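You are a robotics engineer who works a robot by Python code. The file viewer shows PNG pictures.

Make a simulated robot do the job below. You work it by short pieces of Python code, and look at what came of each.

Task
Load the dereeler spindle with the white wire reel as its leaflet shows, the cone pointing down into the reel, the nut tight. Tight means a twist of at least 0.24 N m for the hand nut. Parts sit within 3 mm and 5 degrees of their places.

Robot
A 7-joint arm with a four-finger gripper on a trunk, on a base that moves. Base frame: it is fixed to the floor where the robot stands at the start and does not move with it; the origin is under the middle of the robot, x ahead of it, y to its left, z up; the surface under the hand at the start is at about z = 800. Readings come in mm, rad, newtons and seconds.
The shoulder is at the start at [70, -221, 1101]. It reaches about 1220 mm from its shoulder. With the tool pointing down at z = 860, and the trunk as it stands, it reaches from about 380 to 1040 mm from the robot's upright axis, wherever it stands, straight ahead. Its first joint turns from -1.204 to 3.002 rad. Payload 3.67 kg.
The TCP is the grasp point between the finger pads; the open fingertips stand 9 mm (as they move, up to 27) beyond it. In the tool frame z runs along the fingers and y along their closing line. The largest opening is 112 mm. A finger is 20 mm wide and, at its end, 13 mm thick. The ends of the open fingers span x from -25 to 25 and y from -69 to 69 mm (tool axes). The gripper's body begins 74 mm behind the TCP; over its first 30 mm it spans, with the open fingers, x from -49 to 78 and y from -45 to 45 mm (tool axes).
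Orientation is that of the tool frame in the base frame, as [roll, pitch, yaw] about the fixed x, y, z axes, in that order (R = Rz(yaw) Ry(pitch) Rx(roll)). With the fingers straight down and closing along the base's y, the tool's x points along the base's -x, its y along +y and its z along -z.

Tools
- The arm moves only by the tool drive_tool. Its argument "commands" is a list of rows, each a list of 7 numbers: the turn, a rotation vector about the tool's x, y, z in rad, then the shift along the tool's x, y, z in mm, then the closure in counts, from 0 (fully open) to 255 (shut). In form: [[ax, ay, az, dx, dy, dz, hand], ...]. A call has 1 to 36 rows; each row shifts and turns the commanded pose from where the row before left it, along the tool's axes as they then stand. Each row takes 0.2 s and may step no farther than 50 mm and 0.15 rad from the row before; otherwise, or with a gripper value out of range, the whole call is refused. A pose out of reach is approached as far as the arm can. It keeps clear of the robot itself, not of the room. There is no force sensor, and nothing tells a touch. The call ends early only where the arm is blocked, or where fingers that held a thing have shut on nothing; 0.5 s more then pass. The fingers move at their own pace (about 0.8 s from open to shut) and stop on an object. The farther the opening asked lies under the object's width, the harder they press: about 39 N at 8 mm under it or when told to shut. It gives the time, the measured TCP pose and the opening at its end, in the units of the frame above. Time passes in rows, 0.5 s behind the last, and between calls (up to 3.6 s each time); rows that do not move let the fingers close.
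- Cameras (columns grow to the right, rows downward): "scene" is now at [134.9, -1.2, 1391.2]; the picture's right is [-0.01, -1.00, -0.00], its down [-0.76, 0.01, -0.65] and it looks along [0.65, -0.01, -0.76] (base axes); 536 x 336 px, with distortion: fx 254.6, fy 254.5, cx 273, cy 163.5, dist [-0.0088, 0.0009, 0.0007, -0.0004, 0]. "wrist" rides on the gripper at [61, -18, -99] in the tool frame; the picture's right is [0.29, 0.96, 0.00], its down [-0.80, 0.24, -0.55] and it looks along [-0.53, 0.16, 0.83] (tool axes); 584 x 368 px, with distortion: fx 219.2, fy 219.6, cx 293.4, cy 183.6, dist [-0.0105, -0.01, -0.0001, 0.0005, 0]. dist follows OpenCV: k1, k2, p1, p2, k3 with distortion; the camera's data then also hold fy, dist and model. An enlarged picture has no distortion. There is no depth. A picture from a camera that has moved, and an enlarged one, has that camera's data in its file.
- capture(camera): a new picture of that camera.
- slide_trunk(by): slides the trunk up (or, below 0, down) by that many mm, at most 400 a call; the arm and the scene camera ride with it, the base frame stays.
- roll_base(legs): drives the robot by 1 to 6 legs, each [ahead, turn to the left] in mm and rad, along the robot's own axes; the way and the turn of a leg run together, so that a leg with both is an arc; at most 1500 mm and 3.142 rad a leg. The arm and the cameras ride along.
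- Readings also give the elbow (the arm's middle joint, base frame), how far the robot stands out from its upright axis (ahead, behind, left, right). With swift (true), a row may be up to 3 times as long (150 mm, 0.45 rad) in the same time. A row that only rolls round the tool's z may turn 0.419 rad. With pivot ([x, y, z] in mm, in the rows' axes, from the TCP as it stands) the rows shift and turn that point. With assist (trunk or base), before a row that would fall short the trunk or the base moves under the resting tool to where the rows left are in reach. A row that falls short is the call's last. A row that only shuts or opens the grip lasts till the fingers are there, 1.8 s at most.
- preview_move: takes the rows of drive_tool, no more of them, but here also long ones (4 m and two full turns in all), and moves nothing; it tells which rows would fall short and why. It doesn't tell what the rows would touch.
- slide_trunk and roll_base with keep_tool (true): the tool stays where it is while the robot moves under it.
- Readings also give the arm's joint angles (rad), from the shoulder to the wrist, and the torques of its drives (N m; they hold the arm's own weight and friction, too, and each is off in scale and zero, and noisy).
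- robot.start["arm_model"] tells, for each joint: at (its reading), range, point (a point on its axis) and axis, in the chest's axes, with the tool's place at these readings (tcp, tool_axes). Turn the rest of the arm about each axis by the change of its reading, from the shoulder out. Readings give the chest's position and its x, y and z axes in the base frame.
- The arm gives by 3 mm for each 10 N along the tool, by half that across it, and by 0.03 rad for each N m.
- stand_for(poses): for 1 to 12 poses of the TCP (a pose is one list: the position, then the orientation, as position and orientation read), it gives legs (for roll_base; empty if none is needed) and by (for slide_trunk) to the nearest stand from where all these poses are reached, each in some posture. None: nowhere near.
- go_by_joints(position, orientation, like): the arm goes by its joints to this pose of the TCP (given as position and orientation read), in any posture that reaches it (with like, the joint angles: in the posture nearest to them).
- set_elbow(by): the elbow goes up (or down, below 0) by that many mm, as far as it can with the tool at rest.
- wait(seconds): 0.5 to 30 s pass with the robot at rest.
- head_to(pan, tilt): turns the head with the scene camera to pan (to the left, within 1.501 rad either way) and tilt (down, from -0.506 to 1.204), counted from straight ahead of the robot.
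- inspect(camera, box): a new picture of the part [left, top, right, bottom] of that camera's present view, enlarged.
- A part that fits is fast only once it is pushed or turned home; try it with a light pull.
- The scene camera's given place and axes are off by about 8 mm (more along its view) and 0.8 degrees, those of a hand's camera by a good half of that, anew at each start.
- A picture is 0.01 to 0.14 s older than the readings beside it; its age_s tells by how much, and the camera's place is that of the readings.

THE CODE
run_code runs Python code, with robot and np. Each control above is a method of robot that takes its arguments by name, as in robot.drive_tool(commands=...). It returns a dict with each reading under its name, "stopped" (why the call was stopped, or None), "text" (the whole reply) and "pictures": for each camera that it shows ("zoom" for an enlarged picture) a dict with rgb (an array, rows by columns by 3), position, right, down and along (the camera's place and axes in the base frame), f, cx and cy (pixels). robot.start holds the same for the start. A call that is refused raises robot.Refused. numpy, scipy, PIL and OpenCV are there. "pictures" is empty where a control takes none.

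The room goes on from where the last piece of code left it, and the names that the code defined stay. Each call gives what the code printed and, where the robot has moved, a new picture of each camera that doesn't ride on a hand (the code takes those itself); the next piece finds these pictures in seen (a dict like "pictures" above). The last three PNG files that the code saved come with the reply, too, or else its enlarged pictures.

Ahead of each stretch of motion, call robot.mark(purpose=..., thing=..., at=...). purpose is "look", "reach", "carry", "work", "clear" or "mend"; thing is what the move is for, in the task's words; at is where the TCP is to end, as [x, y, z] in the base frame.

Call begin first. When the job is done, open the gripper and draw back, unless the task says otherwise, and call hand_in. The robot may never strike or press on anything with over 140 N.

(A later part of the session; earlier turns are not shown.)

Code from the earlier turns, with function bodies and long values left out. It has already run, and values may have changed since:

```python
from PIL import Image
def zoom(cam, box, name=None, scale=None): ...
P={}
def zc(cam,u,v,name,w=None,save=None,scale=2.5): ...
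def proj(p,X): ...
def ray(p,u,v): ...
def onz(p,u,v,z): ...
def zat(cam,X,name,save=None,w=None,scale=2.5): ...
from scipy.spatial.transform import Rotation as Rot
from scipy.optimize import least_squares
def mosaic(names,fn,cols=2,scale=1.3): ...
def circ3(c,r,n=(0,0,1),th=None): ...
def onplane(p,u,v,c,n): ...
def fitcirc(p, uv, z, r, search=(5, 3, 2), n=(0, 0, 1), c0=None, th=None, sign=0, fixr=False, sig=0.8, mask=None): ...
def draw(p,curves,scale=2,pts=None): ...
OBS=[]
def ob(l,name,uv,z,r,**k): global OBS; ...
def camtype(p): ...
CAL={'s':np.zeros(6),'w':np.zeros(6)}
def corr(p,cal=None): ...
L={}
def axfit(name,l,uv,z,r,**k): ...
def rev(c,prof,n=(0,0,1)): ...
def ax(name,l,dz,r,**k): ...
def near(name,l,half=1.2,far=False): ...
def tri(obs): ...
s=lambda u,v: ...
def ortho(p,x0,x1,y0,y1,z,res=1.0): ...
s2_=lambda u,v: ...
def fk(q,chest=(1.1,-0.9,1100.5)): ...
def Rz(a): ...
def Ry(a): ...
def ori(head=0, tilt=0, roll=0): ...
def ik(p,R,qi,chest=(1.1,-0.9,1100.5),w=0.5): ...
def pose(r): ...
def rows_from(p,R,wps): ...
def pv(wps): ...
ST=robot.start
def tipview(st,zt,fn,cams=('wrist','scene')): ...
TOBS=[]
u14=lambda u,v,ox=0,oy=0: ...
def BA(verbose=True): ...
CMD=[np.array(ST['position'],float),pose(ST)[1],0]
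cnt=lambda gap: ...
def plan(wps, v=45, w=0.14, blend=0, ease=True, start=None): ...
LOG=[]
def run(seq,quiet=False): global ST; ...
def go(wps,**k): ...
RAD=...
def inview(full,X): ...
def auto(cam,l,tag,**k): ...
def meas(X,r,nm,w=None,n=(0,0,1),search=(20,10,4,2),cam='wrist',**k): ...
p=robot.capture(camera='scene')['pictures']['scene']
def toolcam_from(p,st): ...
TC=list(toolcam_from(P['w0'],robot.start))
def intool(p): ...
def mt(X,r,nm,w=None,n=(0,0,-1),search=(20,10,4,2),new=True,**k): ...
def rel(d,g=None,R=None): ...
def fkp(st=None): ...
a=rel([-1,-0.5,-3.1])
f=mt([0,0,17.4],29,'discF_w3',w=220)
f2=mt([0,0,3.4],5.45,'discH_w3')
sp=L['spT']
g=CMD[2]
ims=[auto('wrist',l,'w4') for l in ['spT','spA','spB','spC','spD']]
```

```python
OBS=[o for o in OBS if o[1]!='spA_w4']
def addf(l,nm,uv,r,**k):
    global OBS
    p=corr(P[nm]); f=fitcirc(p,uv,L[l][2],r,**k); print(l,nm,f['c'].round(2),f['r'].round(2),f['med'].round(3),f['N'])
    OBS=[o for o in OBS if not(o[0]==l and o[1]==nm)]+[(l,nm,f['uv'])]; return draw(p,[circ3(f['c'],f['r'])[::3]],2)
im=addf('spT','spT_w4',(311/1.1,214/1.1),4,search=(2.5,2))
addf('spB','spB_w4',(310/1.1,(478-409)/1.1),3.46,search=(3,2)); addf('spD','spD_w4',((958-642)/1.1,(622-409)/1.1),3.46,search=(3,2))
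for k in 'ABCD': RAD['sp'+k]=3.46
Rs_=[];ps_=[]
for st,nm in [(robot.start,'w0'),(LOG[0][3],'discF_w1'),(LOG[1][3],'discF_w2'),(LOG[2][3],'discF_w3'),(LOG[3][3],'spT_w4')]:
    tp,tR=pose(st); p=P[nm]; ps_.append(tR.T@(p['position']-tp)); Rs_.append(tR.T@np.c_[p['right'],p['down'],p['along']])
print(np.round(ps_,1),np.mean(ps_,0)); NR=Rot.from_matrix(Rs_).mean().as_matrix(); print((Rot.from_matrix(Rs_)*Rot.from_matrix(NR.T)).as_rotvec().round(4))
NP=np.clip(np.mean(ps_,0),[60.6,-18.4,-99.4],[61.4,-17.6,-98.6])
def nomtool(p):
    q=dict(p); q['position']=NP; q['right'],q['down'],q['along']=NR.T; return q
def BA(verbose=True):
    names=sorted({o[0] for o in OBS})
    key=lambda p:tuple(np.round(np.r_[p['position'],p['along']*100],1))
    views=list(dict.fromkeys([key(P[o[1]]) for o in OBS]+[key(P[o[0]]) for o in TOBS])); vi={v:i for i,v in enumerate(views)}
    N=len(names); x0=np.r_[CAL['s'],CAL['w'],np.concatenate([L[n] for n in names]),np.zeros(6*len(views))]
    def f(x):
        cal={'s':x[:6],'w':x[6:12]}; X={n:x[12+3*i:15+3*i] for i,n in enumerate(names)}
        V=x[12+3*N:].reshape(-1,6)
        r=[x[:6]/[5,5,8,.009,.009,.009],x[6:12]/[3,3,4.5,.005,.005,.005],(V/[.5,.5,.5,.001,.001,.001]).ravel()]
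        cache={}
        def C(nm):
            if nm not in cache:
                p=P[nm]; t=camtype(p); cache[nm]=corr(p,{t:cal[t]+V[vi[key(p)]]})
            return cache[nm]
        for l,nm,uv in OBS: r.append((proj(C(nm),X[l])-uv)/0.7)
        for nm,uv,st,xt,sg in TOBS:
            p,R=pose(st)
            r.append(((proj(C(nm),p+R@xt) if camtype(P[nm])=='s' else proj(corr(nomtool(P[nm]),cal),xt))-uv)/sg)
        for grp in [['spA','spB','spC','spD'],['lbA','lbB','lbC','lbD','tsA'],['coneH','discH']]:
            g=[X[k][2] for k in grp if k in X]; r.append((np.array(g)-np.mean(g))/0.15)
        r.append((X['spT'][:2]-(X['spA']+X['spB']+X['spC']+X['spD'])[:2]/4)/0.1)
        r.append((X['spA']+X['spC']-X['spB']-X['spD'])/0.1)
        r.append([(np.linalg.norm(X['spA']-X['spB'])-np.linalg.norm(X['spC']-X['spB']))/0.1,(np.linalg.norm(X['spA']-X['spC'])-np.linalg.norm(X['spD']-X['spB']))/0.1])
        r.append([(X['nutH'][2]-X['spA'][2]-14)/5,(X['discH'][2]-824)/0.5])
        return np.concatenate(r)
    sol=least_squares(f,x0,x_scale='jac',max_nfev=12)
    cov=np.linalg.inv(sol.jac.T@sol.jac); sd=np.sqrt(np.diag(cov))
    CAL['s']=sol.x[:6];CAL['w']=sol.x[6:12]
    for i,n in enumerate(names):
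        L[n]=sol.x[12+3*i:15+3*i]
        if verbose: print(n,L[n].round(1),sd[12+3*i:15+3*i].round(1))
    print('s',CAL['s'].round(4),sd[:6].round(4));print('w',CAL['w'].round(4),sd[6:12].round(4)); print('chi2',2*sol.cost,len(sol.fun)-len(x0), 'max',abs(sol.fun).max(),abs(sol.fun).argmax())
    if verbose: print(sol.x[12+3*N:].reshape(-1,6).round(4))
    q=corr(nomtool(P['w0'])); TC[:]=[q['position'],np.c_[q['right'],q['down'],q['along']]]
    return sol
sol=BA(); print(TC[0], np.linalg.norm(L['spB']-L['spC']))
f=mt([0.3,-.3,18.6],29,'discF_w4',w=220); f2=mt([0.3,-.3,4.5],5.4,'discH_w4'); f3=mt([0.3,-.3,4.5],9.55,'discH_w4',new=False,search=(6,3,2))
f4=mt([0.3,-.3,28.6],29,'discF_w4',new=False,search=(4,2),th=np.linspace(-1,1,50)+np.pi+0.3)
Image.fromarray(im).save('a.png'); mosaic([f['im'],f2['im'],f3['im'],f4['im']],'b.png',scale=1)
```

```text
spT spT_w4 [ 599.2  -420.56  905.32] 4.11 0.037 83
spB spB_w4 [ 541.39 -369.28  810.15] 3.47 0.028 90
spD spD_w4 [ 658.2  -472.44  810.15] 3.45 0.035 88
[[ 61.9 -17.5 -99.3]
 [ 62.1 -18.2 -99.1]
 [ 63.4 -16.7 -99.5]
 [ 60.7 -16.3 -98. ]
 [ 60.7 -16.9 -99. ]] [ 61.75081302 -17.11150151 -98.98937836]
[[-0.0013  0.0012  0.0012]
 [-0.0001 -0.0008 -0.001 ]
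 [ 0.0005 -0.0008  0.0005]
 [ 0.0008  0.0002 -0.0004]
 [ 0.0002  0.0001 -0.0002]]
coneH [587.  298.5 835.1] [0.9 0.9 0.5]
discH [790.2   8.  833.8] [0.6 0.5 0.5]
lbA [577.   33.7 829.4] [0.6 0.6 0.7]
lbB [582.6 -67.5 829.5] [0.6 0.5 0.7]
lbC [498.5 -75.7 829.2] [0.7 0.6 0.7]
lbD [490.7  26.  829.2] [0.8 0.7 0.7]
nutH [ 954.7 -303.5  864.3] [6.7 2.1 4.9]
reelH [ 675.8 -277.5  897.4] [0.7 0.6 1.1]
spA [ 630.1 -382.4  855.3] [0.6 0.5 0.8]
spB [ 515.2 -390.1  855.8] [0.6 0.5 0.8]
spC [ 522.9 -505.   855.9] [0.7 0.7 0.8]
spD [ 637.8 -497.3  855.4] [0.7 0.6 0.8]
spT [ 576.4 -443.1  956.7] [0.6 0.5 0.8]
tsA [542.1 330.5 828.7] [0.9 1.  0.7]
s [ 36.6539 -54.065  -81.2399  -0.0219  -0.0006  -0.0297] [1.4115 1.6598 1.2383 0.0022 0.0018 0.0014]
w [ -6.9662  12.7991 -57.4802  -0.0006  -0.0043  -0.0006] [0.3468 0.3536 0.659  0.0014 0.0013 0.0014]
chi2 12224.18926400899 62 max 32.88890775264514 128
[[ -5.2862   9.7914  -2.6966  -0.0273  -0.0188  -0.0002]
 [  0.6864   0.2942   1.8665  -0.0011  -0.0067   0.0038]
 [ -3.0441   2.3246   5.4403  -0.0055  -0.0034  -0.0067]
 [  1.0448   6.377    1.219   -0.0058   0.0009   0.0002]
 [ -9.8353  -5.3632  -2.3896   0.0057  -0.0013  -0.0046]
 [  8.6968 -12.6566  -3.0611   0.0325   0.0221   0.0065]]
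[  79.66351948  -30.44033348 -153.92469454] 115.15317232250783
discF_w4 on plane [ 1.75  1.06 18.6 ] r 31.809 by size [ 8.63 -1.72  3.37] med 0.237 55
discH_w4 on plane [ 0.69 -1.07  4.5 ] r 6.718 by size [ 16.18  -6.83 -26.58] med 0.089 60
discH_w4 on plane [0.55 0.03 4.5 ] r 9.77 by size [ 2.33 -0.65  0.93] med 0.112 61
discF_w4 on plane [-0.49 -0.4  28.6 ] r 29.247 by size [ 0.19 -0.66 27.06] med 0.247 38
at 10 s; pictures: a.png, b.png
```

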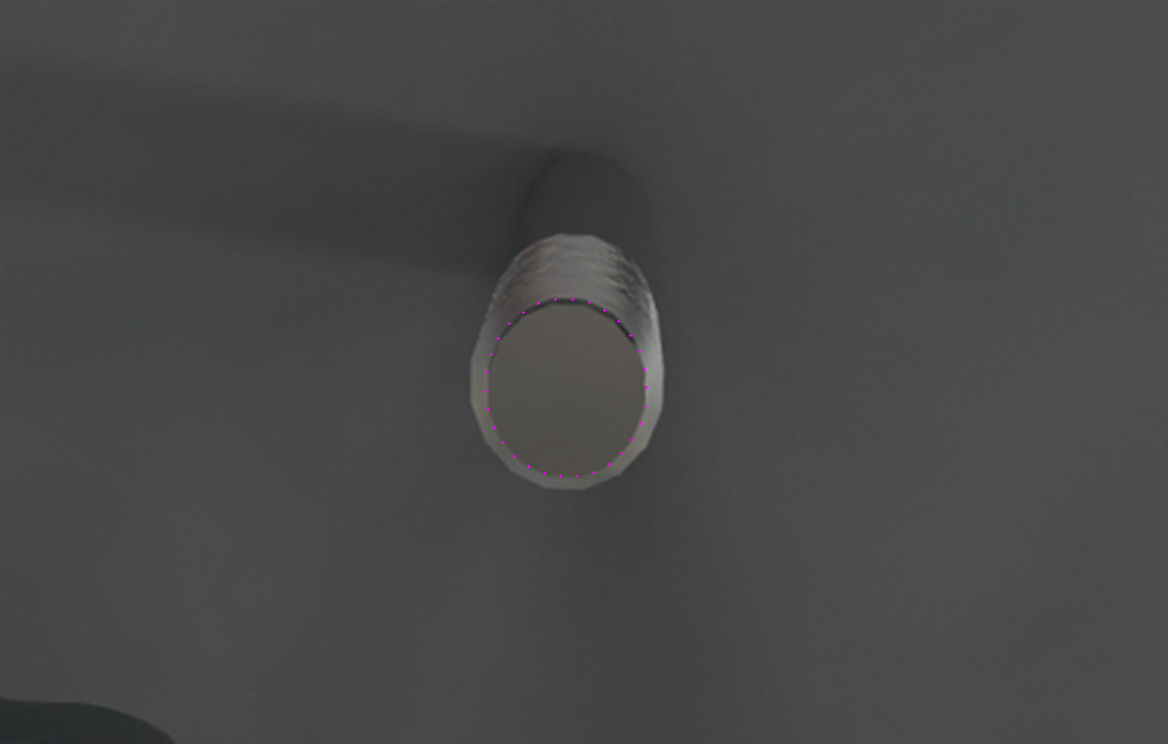

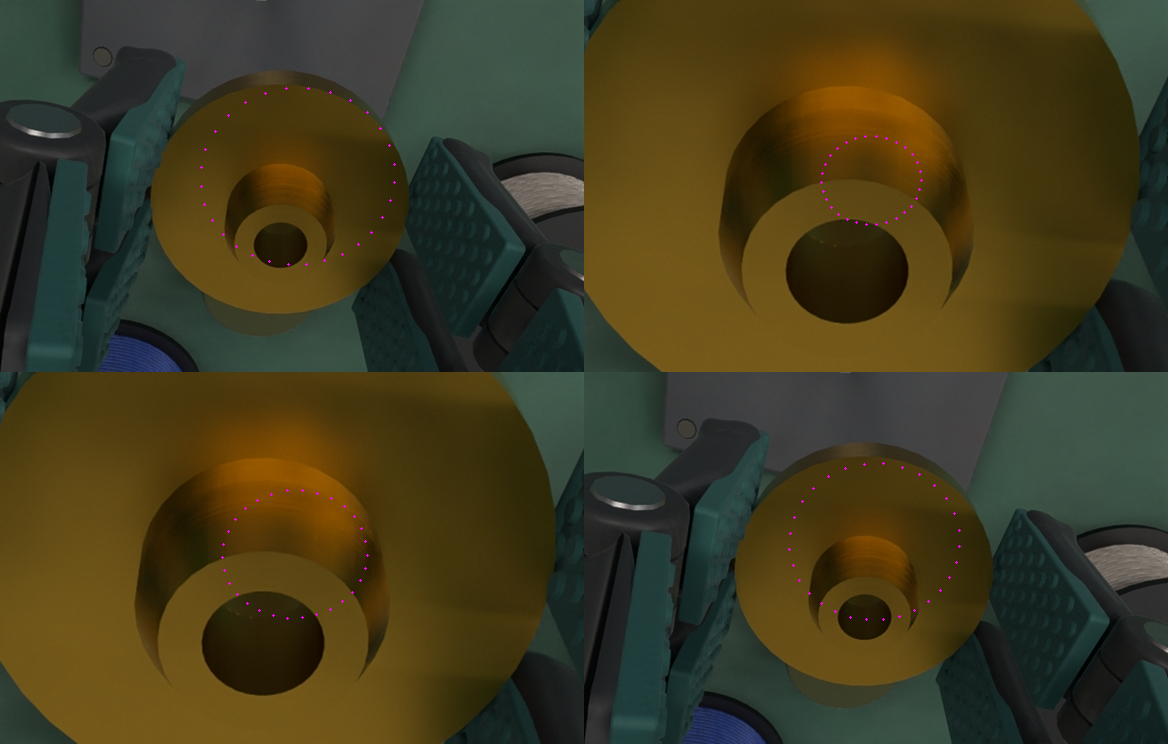

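```python
p_,R_=pose(robot.start)
for cam,full in (('wrist','w0'),('scene','scene2')):
    for sy in (-1,1):
        u,v=proj(P[full],p_+R_@[0,sy*55.95,9]); q=zc(cam,u,v,'tip0_%s%d'%(cam,sy),w=200 if cam=='wrist' else None)
        for k in ('position','right','down','along'): q[k]=P[full][k]
TOBS=[(t[0].replace('tip_','tip0_'),)+t[1:] for t in TOBS]
CAL={'s':np.zeros(6),'w':np.zeros(6)}
sol=BA(); print(TC[0], np.linalg.norm(L['spB']-L['spC']))
f=mt([0.3,-.3,18.6],29,'discF_w4',w=220); f2=mt([0.3,-.3,4.5],5.4,'discH_w4'); f3=mt([0.3,-.3,4.5],9.55,'discH_w4',new=False,search=(8,3,2))
f4=mt([0.3,-.3,28.6],29,'discF_w4',new=False,search=(4,2),th=np.linspace(-1,1,50)+np.pi+0.3)
mosaic([f['im'],f2['im'],f3['im'],f4['im']],'b.png',scale=1)
```

```text
coneH [597.4 273.4 824. ] [0.7 0.8 0.5]
discH [782.2   9.7 824. ] [0.6 0.4 0.5]
lbA [591.7  36.7 807. ] [0.5 0.5 0.6]
lbB [597.6 -56.9 807. ] [0.5 0.4 0.6]
lbC [514.  -61.9 807. ] [0.6 0.5 0.6]
lbD [508.2  31.7 807. ] [0.7 0.6 0.6]
nutH [ 971.8 -293.7  823.6] [6.7 2.2 4.6]
reelH [ 690.2 -257.   857.2] [0.6 0.5 1. ]
spA [ 649.5 -361.9  810.5] [0.5 0.4 0.7]
spB [ 539.8 -368.7  810.4] [0.5 0.5 0.7]
spC [ 546.7 -478.5  810.4] [0.6 0.6 0.7]
spD [ 656.4 -471.6  810.5] [0.6 0.6 0.7]
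spT [ 598.1 -420.1  905.6] [0.5 0.5 0.7]
tsA [557.7 310.6 807. ] [0.8 0.9 0.6]
s [ 3.9136  2.2491 -5.7256 -0.0113 -0.0027 -0.0169] [1.1104 1.4037 1.015  0.002  0.0016 0.0014]
w [-2.7497 -0.7826  2.4928  0.001  -0.0005 -0.0011] [0.2452 0.238  0.3343 0.0014 0.0013 0.0013]
chi2 25.278248272514503 62 max 1.8771419612251405 5
[[ 0.0375 -0.0275  0.101   0.      0.0003 -0.0004]
 [-0.1712  0.5744  0.0645 -0.0007 -0.0006 -0.0006]
 [ 0.0017  0.05   -0.1234 -0.0001 -0.0003  0.0002]
 [ 0.1366 -0.1938 -0.0385  0.0001  0.0001  0.    ]
 [ 0.2772 -0.3237  0.1519  0.0006  0.0008  0.0006]]
[ 59.90591357 -20.01908731 -96.47868037] 109.95737069148397
discF_w4 on plane [ 0.36 -0.25 18.6 ] r 28.946 by size [ 0.25 -0.21 18.81] med 0.038 88
discH_w4 on plane [ 0.4  -0.19  4.5 ] r 5.511 by size [ 1.6  -0.59  2.47] med 0.0 90
discH_w4 on plane [ 0.38 -0.18  4.5 ] r 9.491 by size [ 0.01 -0.06  5.13] med 0.018 57
discF_w4 on plane [ 0.4  -0.24 28.6 ] r 28.905 by size [ 0.2  -0.17 29.01] med 0.038 45
at 10 s; pictures: b.png
```

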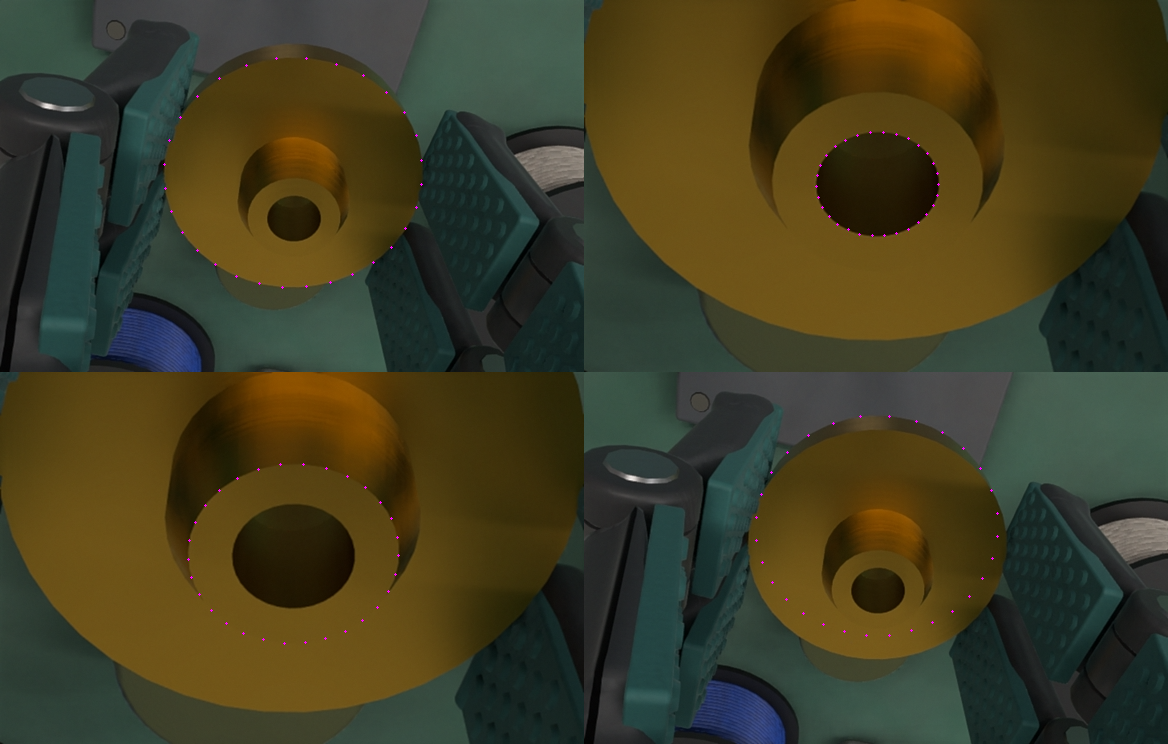

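```python
NV=[10]
def locate(ls=('spB','spC'),R=None,save=None):
    NV[0]+=1; R=CMD[1] if R is None else R
    A=np.zeros((3,3));b=np.zeros(3);ims=[]
    full=robot.capture(camera='wrist')['pictures']['wrist']
    est=(np.array(ST['position'])+(full['position']-R@NP)+fkp()-[0.8,0,-0.5])/3
    A+=np.eye(3)/0.6**2; b+=est/0.6**2; rs=[]
    for l in ls:
        if not inview(full,L[l]): print(l,'out'); continue
        u,v=proj(corr(full),L[l]); nm='%s_w%d'%(l,NV[0]); p=dict(zc('wrist',u,v,nm))
        p['position']=est+R@TC[0]; p['right'],p['down'],p['along']=(R@TC[1]).T
        try: f=fitcirc(p,None,0,RAD[l],c0=L[l],search=(10,5,3,2),sign=-1)
        except Exception as e: print(l,'fail'); continue
        ims.append(draw(p,[circ3(f['c'],f['r'])[::3]],1))
        if abs(f['r']-RAD[l])>0.2 or f['med']>0.1: print(l,'bad',f['r'],f['med']); continue
        o,d=ray(p,*f['uv']); M=(np.eye(3)-np.outer(d,d)); A+=M/0.1**2; b+=M@(L[l]-R@TC[0])/0.1**2; rs.append((l,M))
    X=np.linalg.solve(A,b); print('readings',est.round(2),'by screws',X.round(2),'cmd',CMD[0].round(2),[(l,np.linalg.norm(M@(L[l]-R@TC[0]-X)).round(2)) for l,M in rs])
    if save: mosaic(ims+[full['rgb']],save,scale=1)
    return X
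sp=L['spT'].copy()
X=locate(('spB','spD'))
tgt=np.array([sp[0]+0.3,sp[1]+0.2,940])
r=go([(tgt,ori(),CMD[2])],v=25)
X=locate(('spA','spB','spC','spD'),save='a.png')
```

```text
readings [ 638.98 -403.83  954.91] by screws [ 639.25 -403.25  954.9 ] cmd [ 638.45 -405.85  955.  ] [('spB', np.float64(0.03)), ('spD', np.float64(0.02))]
t 10.9 stopped None pos [ 598.5 -419.   937.9] err [ 0.1  0.9 -2.1] rot err [ 0.0006 -0.001   0.0006] gap 55.5 
 q [2.751, 0.421, -0.161, 2.089, -0.545, -0.646, 0.126] tq [30.71, -16.01, 5.93, -11.1, 0.28, -0.08, -0.12] chest z 1100.6
spA bad 4.004206069044839 0.13560432701910718
spD bad 3.8973324063610777 0.09171046783174219
readings [ 598.5  -419.47  938.51] by screws [ 598.69 -418.54  938.84] cmd [ 598.37 -419.92  940.  ] [('spB', np.float64(0.06)), ('spC', np.float64(0.04))]
at 11 s; pictures: scene, a.png
```

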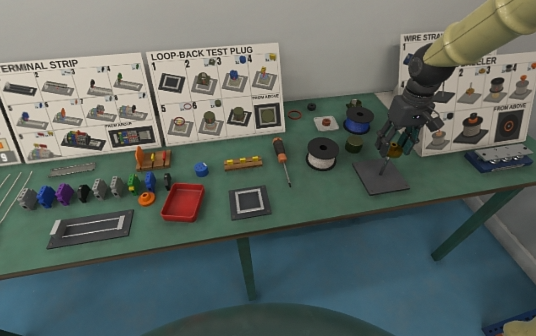

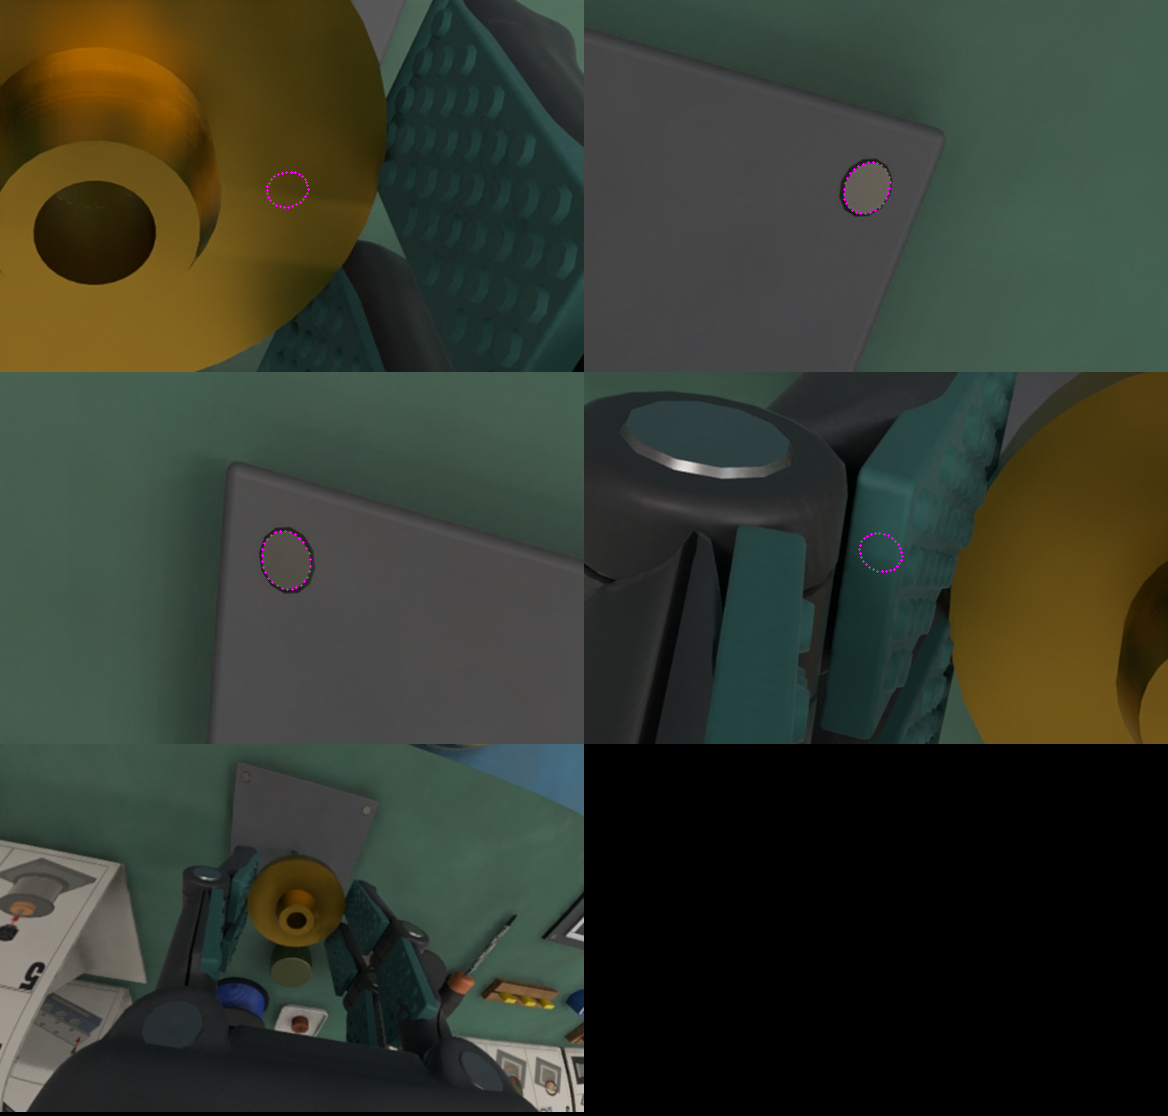

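```python
r=run([rel([-0.3,-1.2,-2.5])])
X=locate()
zat('scene',L['spT'],'t',save='a.png')
```

```text
t 12.1 stopped None pos [ 597.9 -419.9  937.3] err [-0.2  1.2 -0.2] rot err [-0.0016 -0.001  -0.0006] gap 55.5 
 q [2.751, 0.422, -0.162, 2.089, -0.545, -0.644, 0.126] tq [31.24, -15.95, 6.11, -10.75, 0.26, -0.03, -0.15] chest z 1100.6
readings [ 598.31 -419.94  938.04] by screws [ 598.02 -419.33  937.91] cmd [ 598.07 -421.12  937.5 ] [('spB', np.float64(0.07)), ('spC', np.float64(0.08))]
at 12 s; pictures: scene, a.png
```

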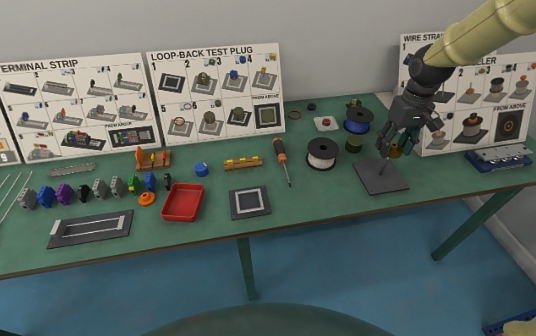

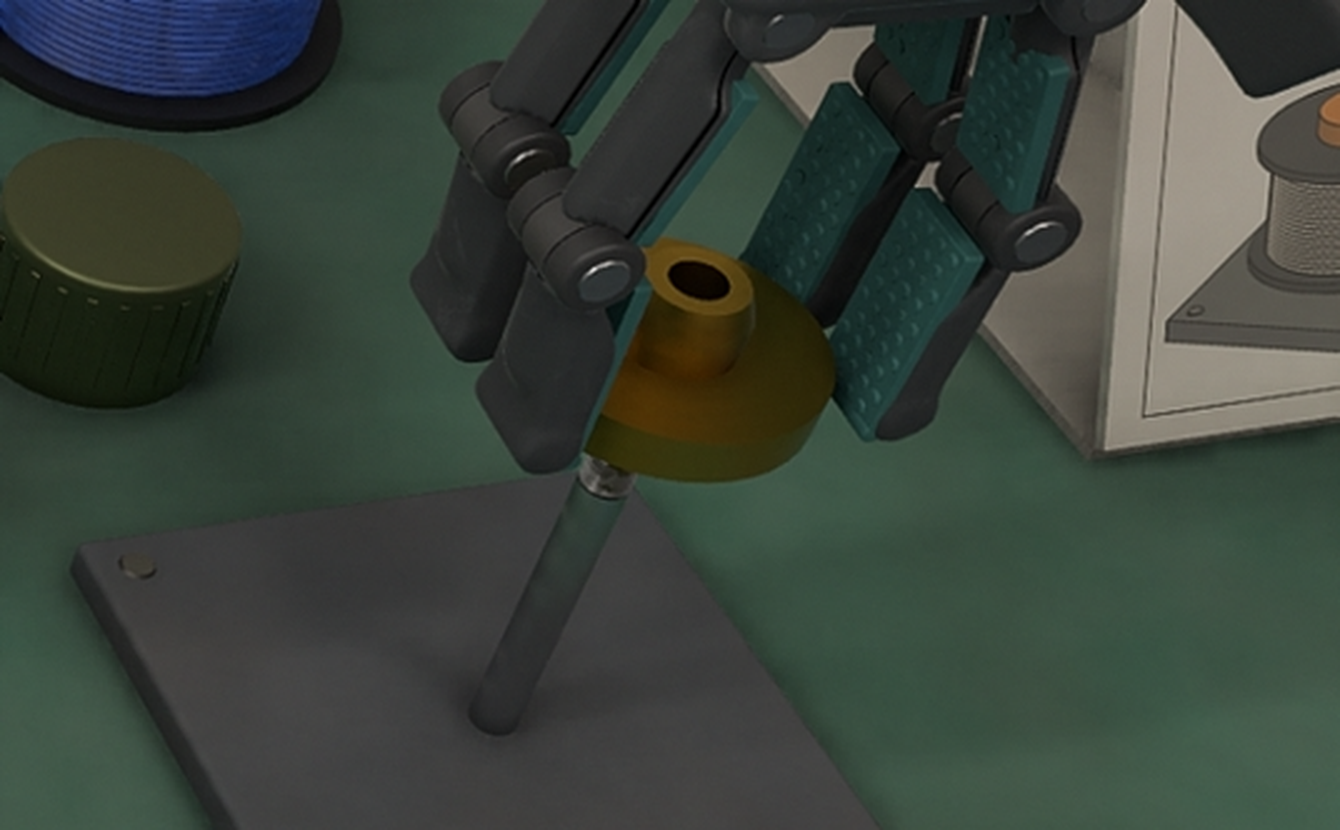

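```python
r=run([rel([0.2,-0.3,-2.5]),rel([0.2,-0.3,-5]),rel([0.2,-0.3,-8])])
X=locate()
f=mt([0.3,-.3,18.6],29,'t',w=220)
```

```text
t 12.9 stopped None pos [ 599.3 -420.1  928.1] err [ 1.   1.3 -1.4] rot err [-0.0016 -0.001  -0.0006] gap 55.5 
 q [2.735, 0.421, -0.162, 2.091, -0.546, -0.628, 0.127] tq [31.85, -15.98, 5.7, -10.41, 0.24, 0.05, -0.09] chest z 1100.6
readings [ 598.53 -419.93  929.2 ] by screws [ 598.48 -418.99  929.62] cmd [ 598.27 -421.42  929.5 ] [('spB', np.float64(0.08)), ('spC', np.float64(0.07))]
t on plane [ 0.35 -0.23 18.6 ] r 28.958 by size [ 0.26 -0.21 18.77] med 0.038 88
at 13 s; pictures: scene, 166_zoom.png, 167_zoom.png, 168_zoom.png
```

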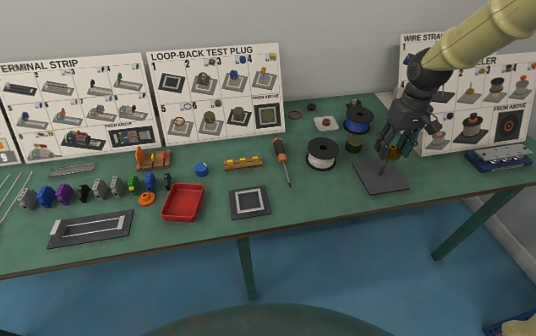

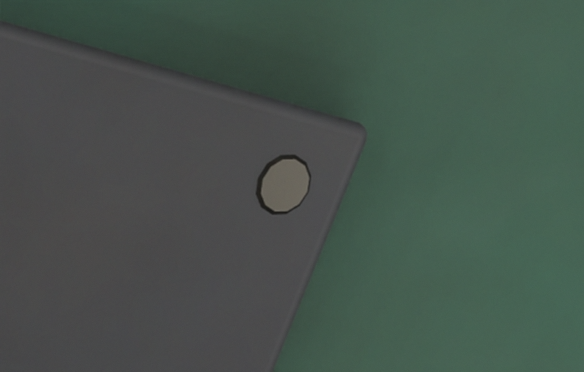

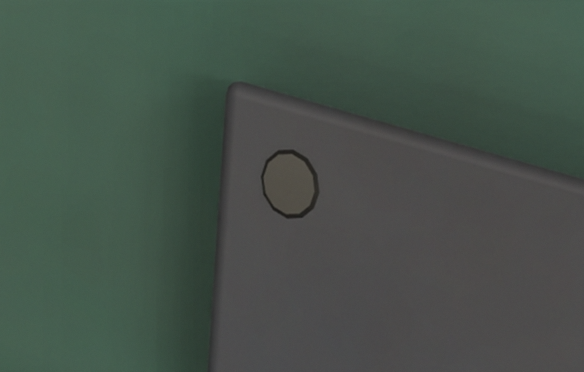

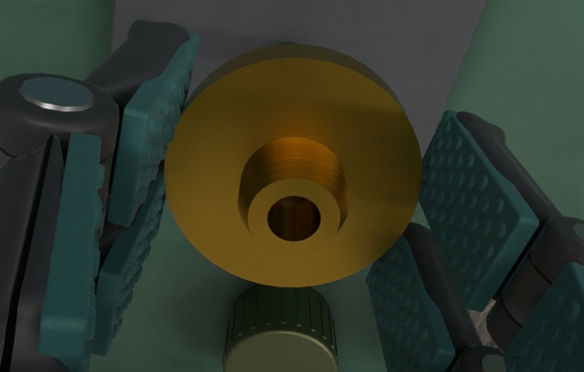

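```python
r=go([([CMD[0][0],CMD[0][1]+0.6,839.3],ori(),CMD[2])],v=14)
X=locate()
f=mt([0.3,-.3,18.6],29,'t',w=220)
mosaic([f['im'],zat('scene',[598,-420,850],'t')['rgb'],robot.capture(camera='wrist')['pictures']['wrist']['rgb']],'a.png')
```

```text
t 14.8 stopped None pos [ 599.5 -419.8  839.7] err [1.2 1.  0.4] rot err [ 0.0006 -0.001  -0.0006] gap 55.5 
 q [2.566, 0.421, -0.162, 2.091, -0.595, -0.459, 0.168] tq [36.35, -15.45, 5.8, -8.55, 0.44, 0.4, -0.06] chest z 1100.8
readings [ 599.04 -419.68  839.83] by screws [ 598.98 -419.61  839.13] cmd [ 598.27 -420.82  839.3 ] [('spB', np.float64(0.05)), ('spC', np.float64(0.05))]
t on plane [-1.48  0.39 18.6 ] r 29.851 by size [ 0.27 -0.2  15.32] med 0.045 80
at 15 s; pictures: scene, a.png
```

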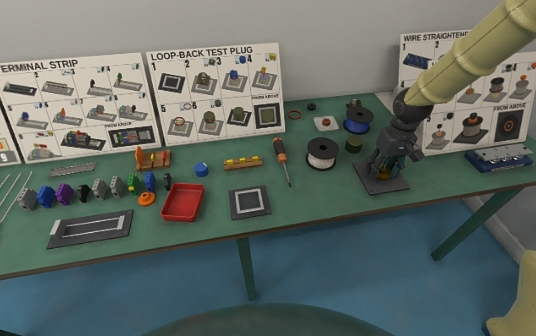

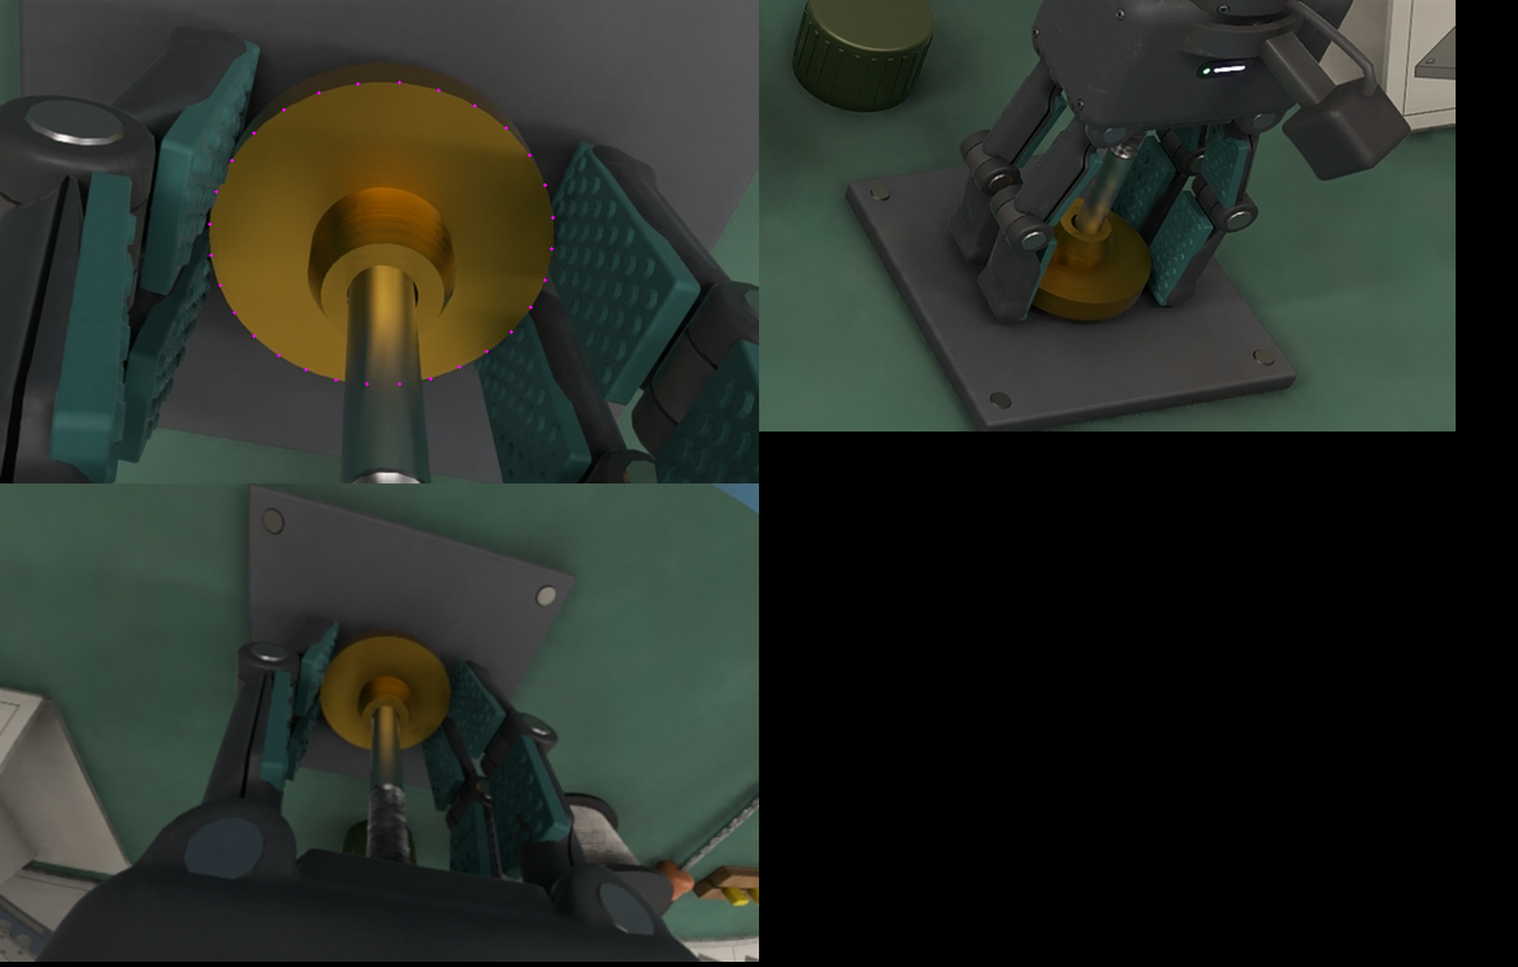

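```python
def gfeat(q):
    tcp,R,pts,axs=fk(np.array(q)); F=np.zeros((7,4))
    for k,(X,last) in enumerate([(pts[3],3),(pts[5],5),(tcp-120*R[:,2],7),(tcp-120*R[:,2]+60*R[:,0],7)]):
        for i in range(last): F[i,k]=np.cross(axs[i],(X-pts[i])/1000)[2]*9.81
    return F
def jac(q):
    tcp,R,pts,axs=fk(np.array(q)); return np.r_[np.cross(axs,(tcp-pts)/1000).T,axs.T]
FREE=[robot.start]+[LOG[i][3] for i in (0,1,3,4,5)]
SIG=np.array([.6,.6,.25,.25,.08,.08,.03])
def gfit():
    global GM
    A=np.concatenate([np.c_[gfeat(s['joint angles']),np.eye(7)]/SIG[:,None] for s in FREE]); b=np.concatenate([np.array(s['joint torques'])/SIG for s in FREE])
    A=np.r_[A,np.eye(11)[2:4]/np.array([[0.7],[0.1]])]; b=np.r_[b,1.5/0.7,0]
    GM=np.linalg.lstsq(A,b,rcond=None)[0]; return (A@GM-b).std()
def force(st=None):
    st=st or ST; q=st['joint angles']; res=np.array(st['joint torques'])-np.c_[gfeat(q),np.eye(7)]@GM
    F=np.linalg.lstsq(-jac(q)[:3].T/SIG[:,None],res/SIG,rcond=None)[0]; print('res',res.round(2),'force on tool',F.round(1)); return F
print(gfit(),GM.round(2))
for l in LOG: force(l[3])
p=corr(zat('scene',[598,-420,820],'t')); 
im=draw(p,rev([598.1,-420.1,810],[(0,29),(10,29),(24,9.5)]),2.5); Image.fromarray(im).save('a.png')
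```

```text
1.1356528694940893 [ 5.84  1.71  1.5  -0.02  2.2   1.52  0.27 -1.8   0.24  0.03 -0.09]
res [-0.75 -0.02 -0.45  0.48  0.01  0.05 -0.01] force on tool [-0.3  0.2  1.5]
res [ 0.3  -0.33 -0.34  0.57 -0.02  0.11 -0.01] force on tool [-0.2  0.1  1.1]
res [-0.62  0.8  -0.52  0.7  -0.13  0.13 -0.03] force on tool [-0.6  0.5  2. ]
res [ 1.03  0.25 -0.08 -0.22 -0.06  0.08  0.05] force on tool [-0.3  0.3 -0.6]
res [-0.23 -0.28  0.4  -0.61  0.04 -0.13 -0.03] force on tool [ 0.3 -0.1 -1.8]
res [ 0.31 -0.18  0.57 -0.26  0.02 -0.08 -0.06] force on tool [ 0.3 -0.4 -1.6]
res [ 0.53 -0.37  0.27 -0.11 -0.    0.    0.  ] force on tool [ 0.  -0.2 -0.9]
res [ 1.14 -1.32  1.31 -0.16  0.2   0.35  0.03] force on tool [-1.1 -2.  -1.2]
at 15 s; pictures: a.png
```

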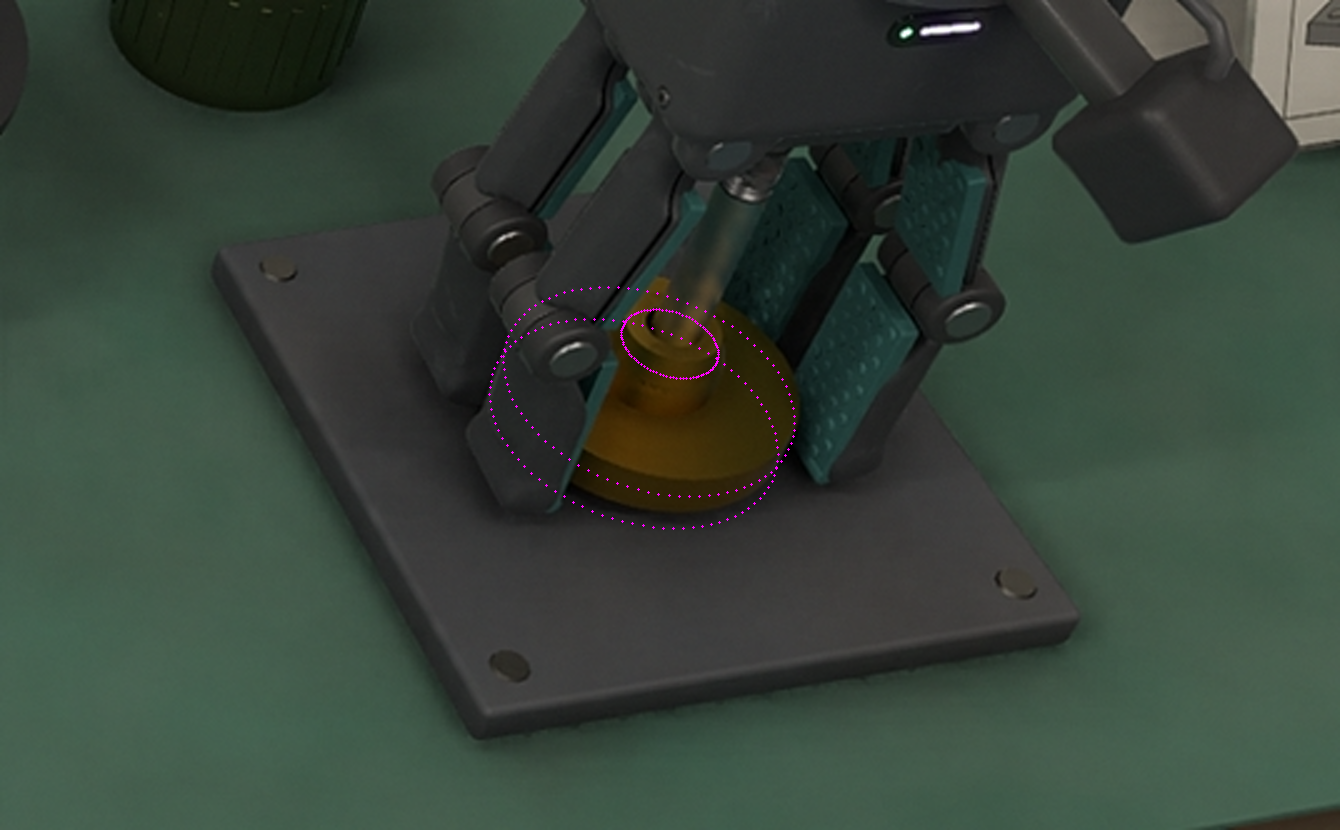

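```python
a=rel([-0.4,-0.3,-2.7])
r=run([a,a],quiet=True)
robot.mark(purpose='clear',thing='brass disc',at=[598,-420,935])
r=run([(a[0],a[1],cnt(68))]); force()
rl=L['reelH']
robot.mark(purpose='reach',thing='white wire reel',at=[rl[0],rl[1],853])
r=go([([600,-418,945],ori(),0),([rl[0]-10,rl[1]-15,935],ori(),0),([rl[0]-0.5,rl[1]-1,885],ori(),0)],blend=0.8,v=40)
f=meas(L['reelH'],12.3,'reelH_w5'); f2=meas(L['reelH'],49.7,'reelF_w5',w=330)
p=corr(zat('scene',[598,-420,830],'t'))
mosaic([f['im'],f2['im'],draw(p,rev([598.1,-420.1,810],[(0,29),(10,29),(24,9.5)]),1),p['rgb']],'a.png')
```

```text
t 16.0 stopped None pos [ 598.6 -419.8  835.4] err [ 0.7  1.3 -1.2] rot err [ 0.0006 -0.001   0.0006] gap 67.5 
 q [2.56, 0.421, -0.164, 2.091, -0.595, -0.454, 0.168] tq [33.86, -13.56, 4.23, -7.43, 0.19, 0.13, -0.11] chest z 1100.8
res [-1.46  0.53 -0.2   0.89 -0.05  0.08 -0.02] force on tool [-0.2 -0.3  3.6]
t 18.5 stopped None pos [ 691.4 -254.4  883.9] err [ 1.7  3.6 -1.1] rot err [ 0.0006 -0.     -0.0006] gap 112.2 
 q [2.498, 0.216, 0.098, 1.951, -0.419, -0.592, 0.3] tq [39.95, -3.55, 3.83, -9.35, 0.19, 0.1, -0.14] chest z 1101.0
reelH_w5 on plane [ 690.32 -257.61  857.21] r 12.316 by size [ 690.24 -257.64  857.38] in tool [ 1.16 -3.25 26.52] med 0.022 89
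reelF_w5 on plane [ 690.21 -257.74  857.21] r 49.344 by size [ 690.64 -257.62  856.31] in tool [ 0.76 -3.23 27.58] med 0.003 79
at 18 s; pictures: scene, a.png
```

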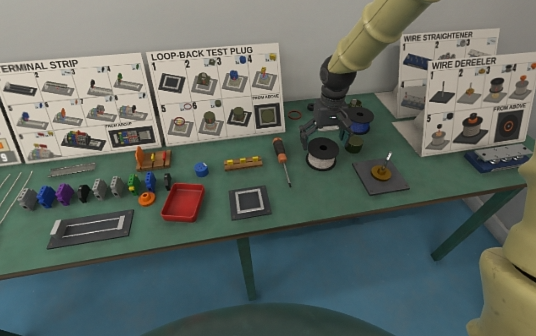

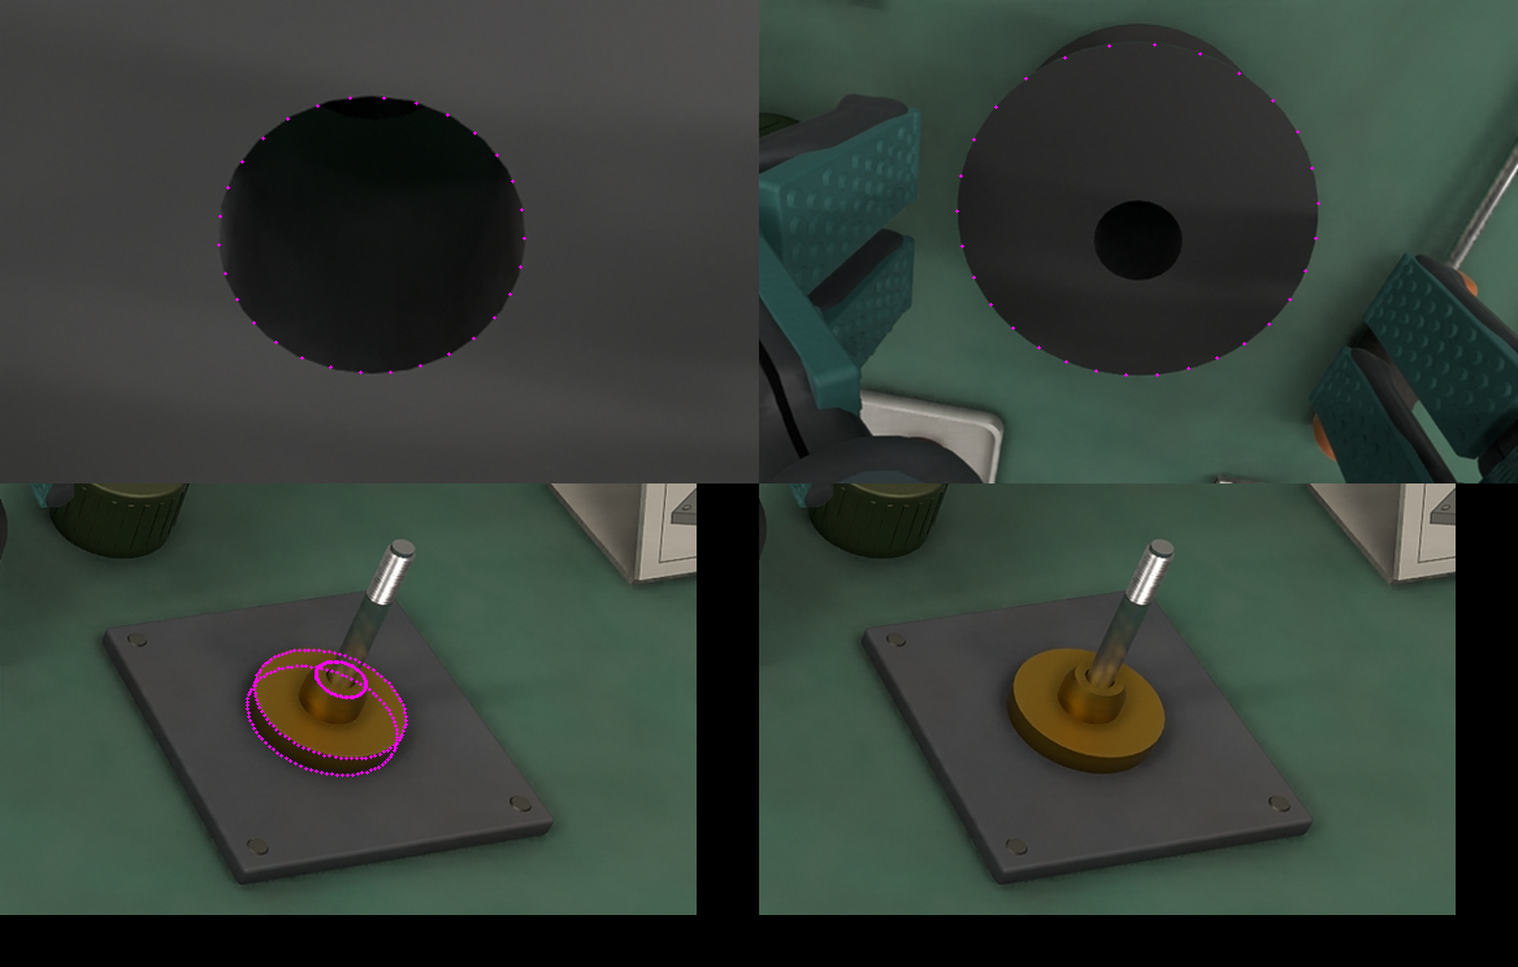

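```python
FREE.append(LOG[-1][3]); FREE.append(LOG[-2][3]); gfit()
f=mt([1,-3,27],49.5,'reelF_w5',new=False)
CMD[0]=CMD[0]+[0.5,1.7,-0.5]
robot.mark(purpose='reach',thing='white wire reel',at=[690.4,-257.4,854])
r=go([([690.2,-257.8,854.5],ori(),0)],v=20)
f=mt([0,0,-3],49.5,'reelF_w6',w=400)
if abs(f['cr'][0])<2 and abs(f['cr'][1])<2:
    r=run([rel([0,0,0],cnt(86))])
    f=mt([0,0,-3],49.5,'reelF_w6',w=400)
mosaic([f['im'],zat('scene',[690,-257,850],'t')['rgb']],'a.png')
```

```text
reelF_w5 on plane [ 0.63 -3.52 27.  ] r 48.902 by size [-0.09 -3.32 28.51] med 0.046 79
t 19.4 stopped None pos [ 691.3 -258.4  854.7] err [ 1.1 -0.6  0.2] rot err [0.0036 0.001  0.0006] gap 112.2 
 q [2.45, 0.211, 0.087, 1.951, -0.424, -0.543, 0.302] tq [41.55, -4.27, 3.8, -8.64, 0.19, 0.08, -0.06] chest z 1101.0
reelF_w6 on plane [ 1.13 -0.94 -3.  ] r 48.236 by size [-0.41 -0.44 -0.55] med 0.026 80
t 20.2 stopped None pos [ 691.3 -257.9  855.2] err [ 1.1 -0.1  0.7] rot err [0.0056 0.001  0.0026] gap 98.7 
 q [2.452, 0.213, 0.087, 1.951, -0.424, -0.543, 0.3] tq [40.71, -4.26, 2.33, -9.29, 0.06, 0.03, 0.0] chest z 1101.0
reelF_w6 on plane [ 1.62 -1.39 -3.  ] r 48.064 by size [-0.12 -0.83 -0.21] med 0.095 74
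at 20 s; pictures: scene, a.png
```

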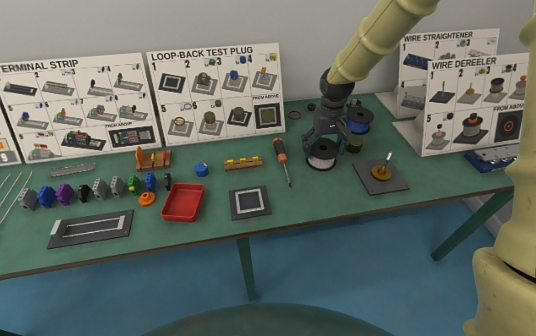

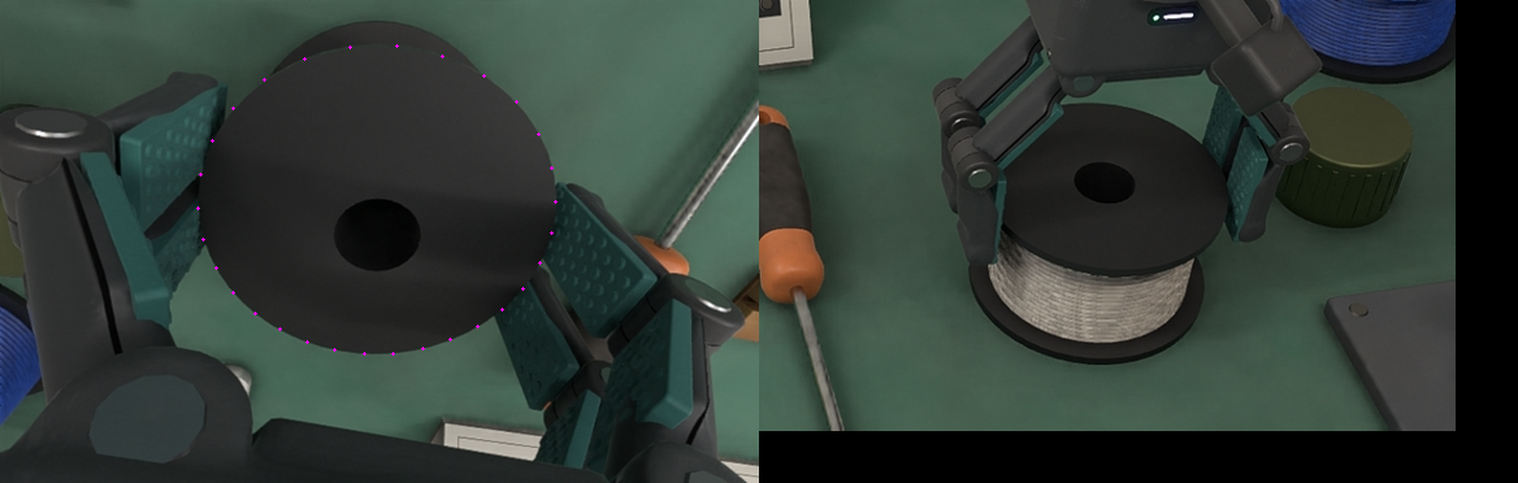

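```python
robot.mark(purpose='carry',thing='white wire reel onto the dereeler spindle',at=[598.3,-419.8,875])
g=CMD[2]
seq=[rel([0,0,4]),rel([0,0,14])]
seq+=plan([([688,-262,965],ori(),g),([630,-365,990],ori(),g),([598.3,-419.8,978],ori(),g)],v=32,blend=1,start=seq[-1])
r=run(seq); force()
f=mt([0,0,-0.3],49.5,'reelF_w7',w=400); f2=mt([0,0,-0.3],12.4,'reelH_w7')
X=locate()
p=corr(zat('scene',[598,-420,920],'t',w=110))
mosaic([f['im'],draw(p,rev(X,[(0.3,49.5),(-54.7,49.5)]),1)],'a.png')
```

```text
t 23.1 stopped None pos [ 598.3 -420.8  978.3] err [-0.  -1.   0.3] rot err [0.0036 0.003  0.0026] gap 98.7 
 q [2.819, 0.435, -0.15, 2.072, -0.539, -0.738, 0.12] tq [30.36, -17.21, 7.11, -11.87, 0.17, 0.13, -0.04] chest z 1100.8
res [ 1.14 -0.78  0.86 -0.82 -0.06  0.07  0.06] force on tool [-0.4 -0.2 -2.6]
reelF_w7 on plane [-0.03 -0.89 -0.3 ] r 49.437 by size [-0.11 -0.86 -0.18] med 0.118 78
reelH_w7 on plane [-0.31 -0.53 -0.3 ] r 12.356 by size [-0.53 -0.46  0.05] med 0.03 89
readings [ 598.61 -421.17  978.64] by screws [ 598.53 -420.02  978.89] cmd [ 598.3 -419.8  978. ] [('spB', np.float64(0.03)), ('spC', np.float64(0.01))]
at 23 s; pictures: scene, a.png
```

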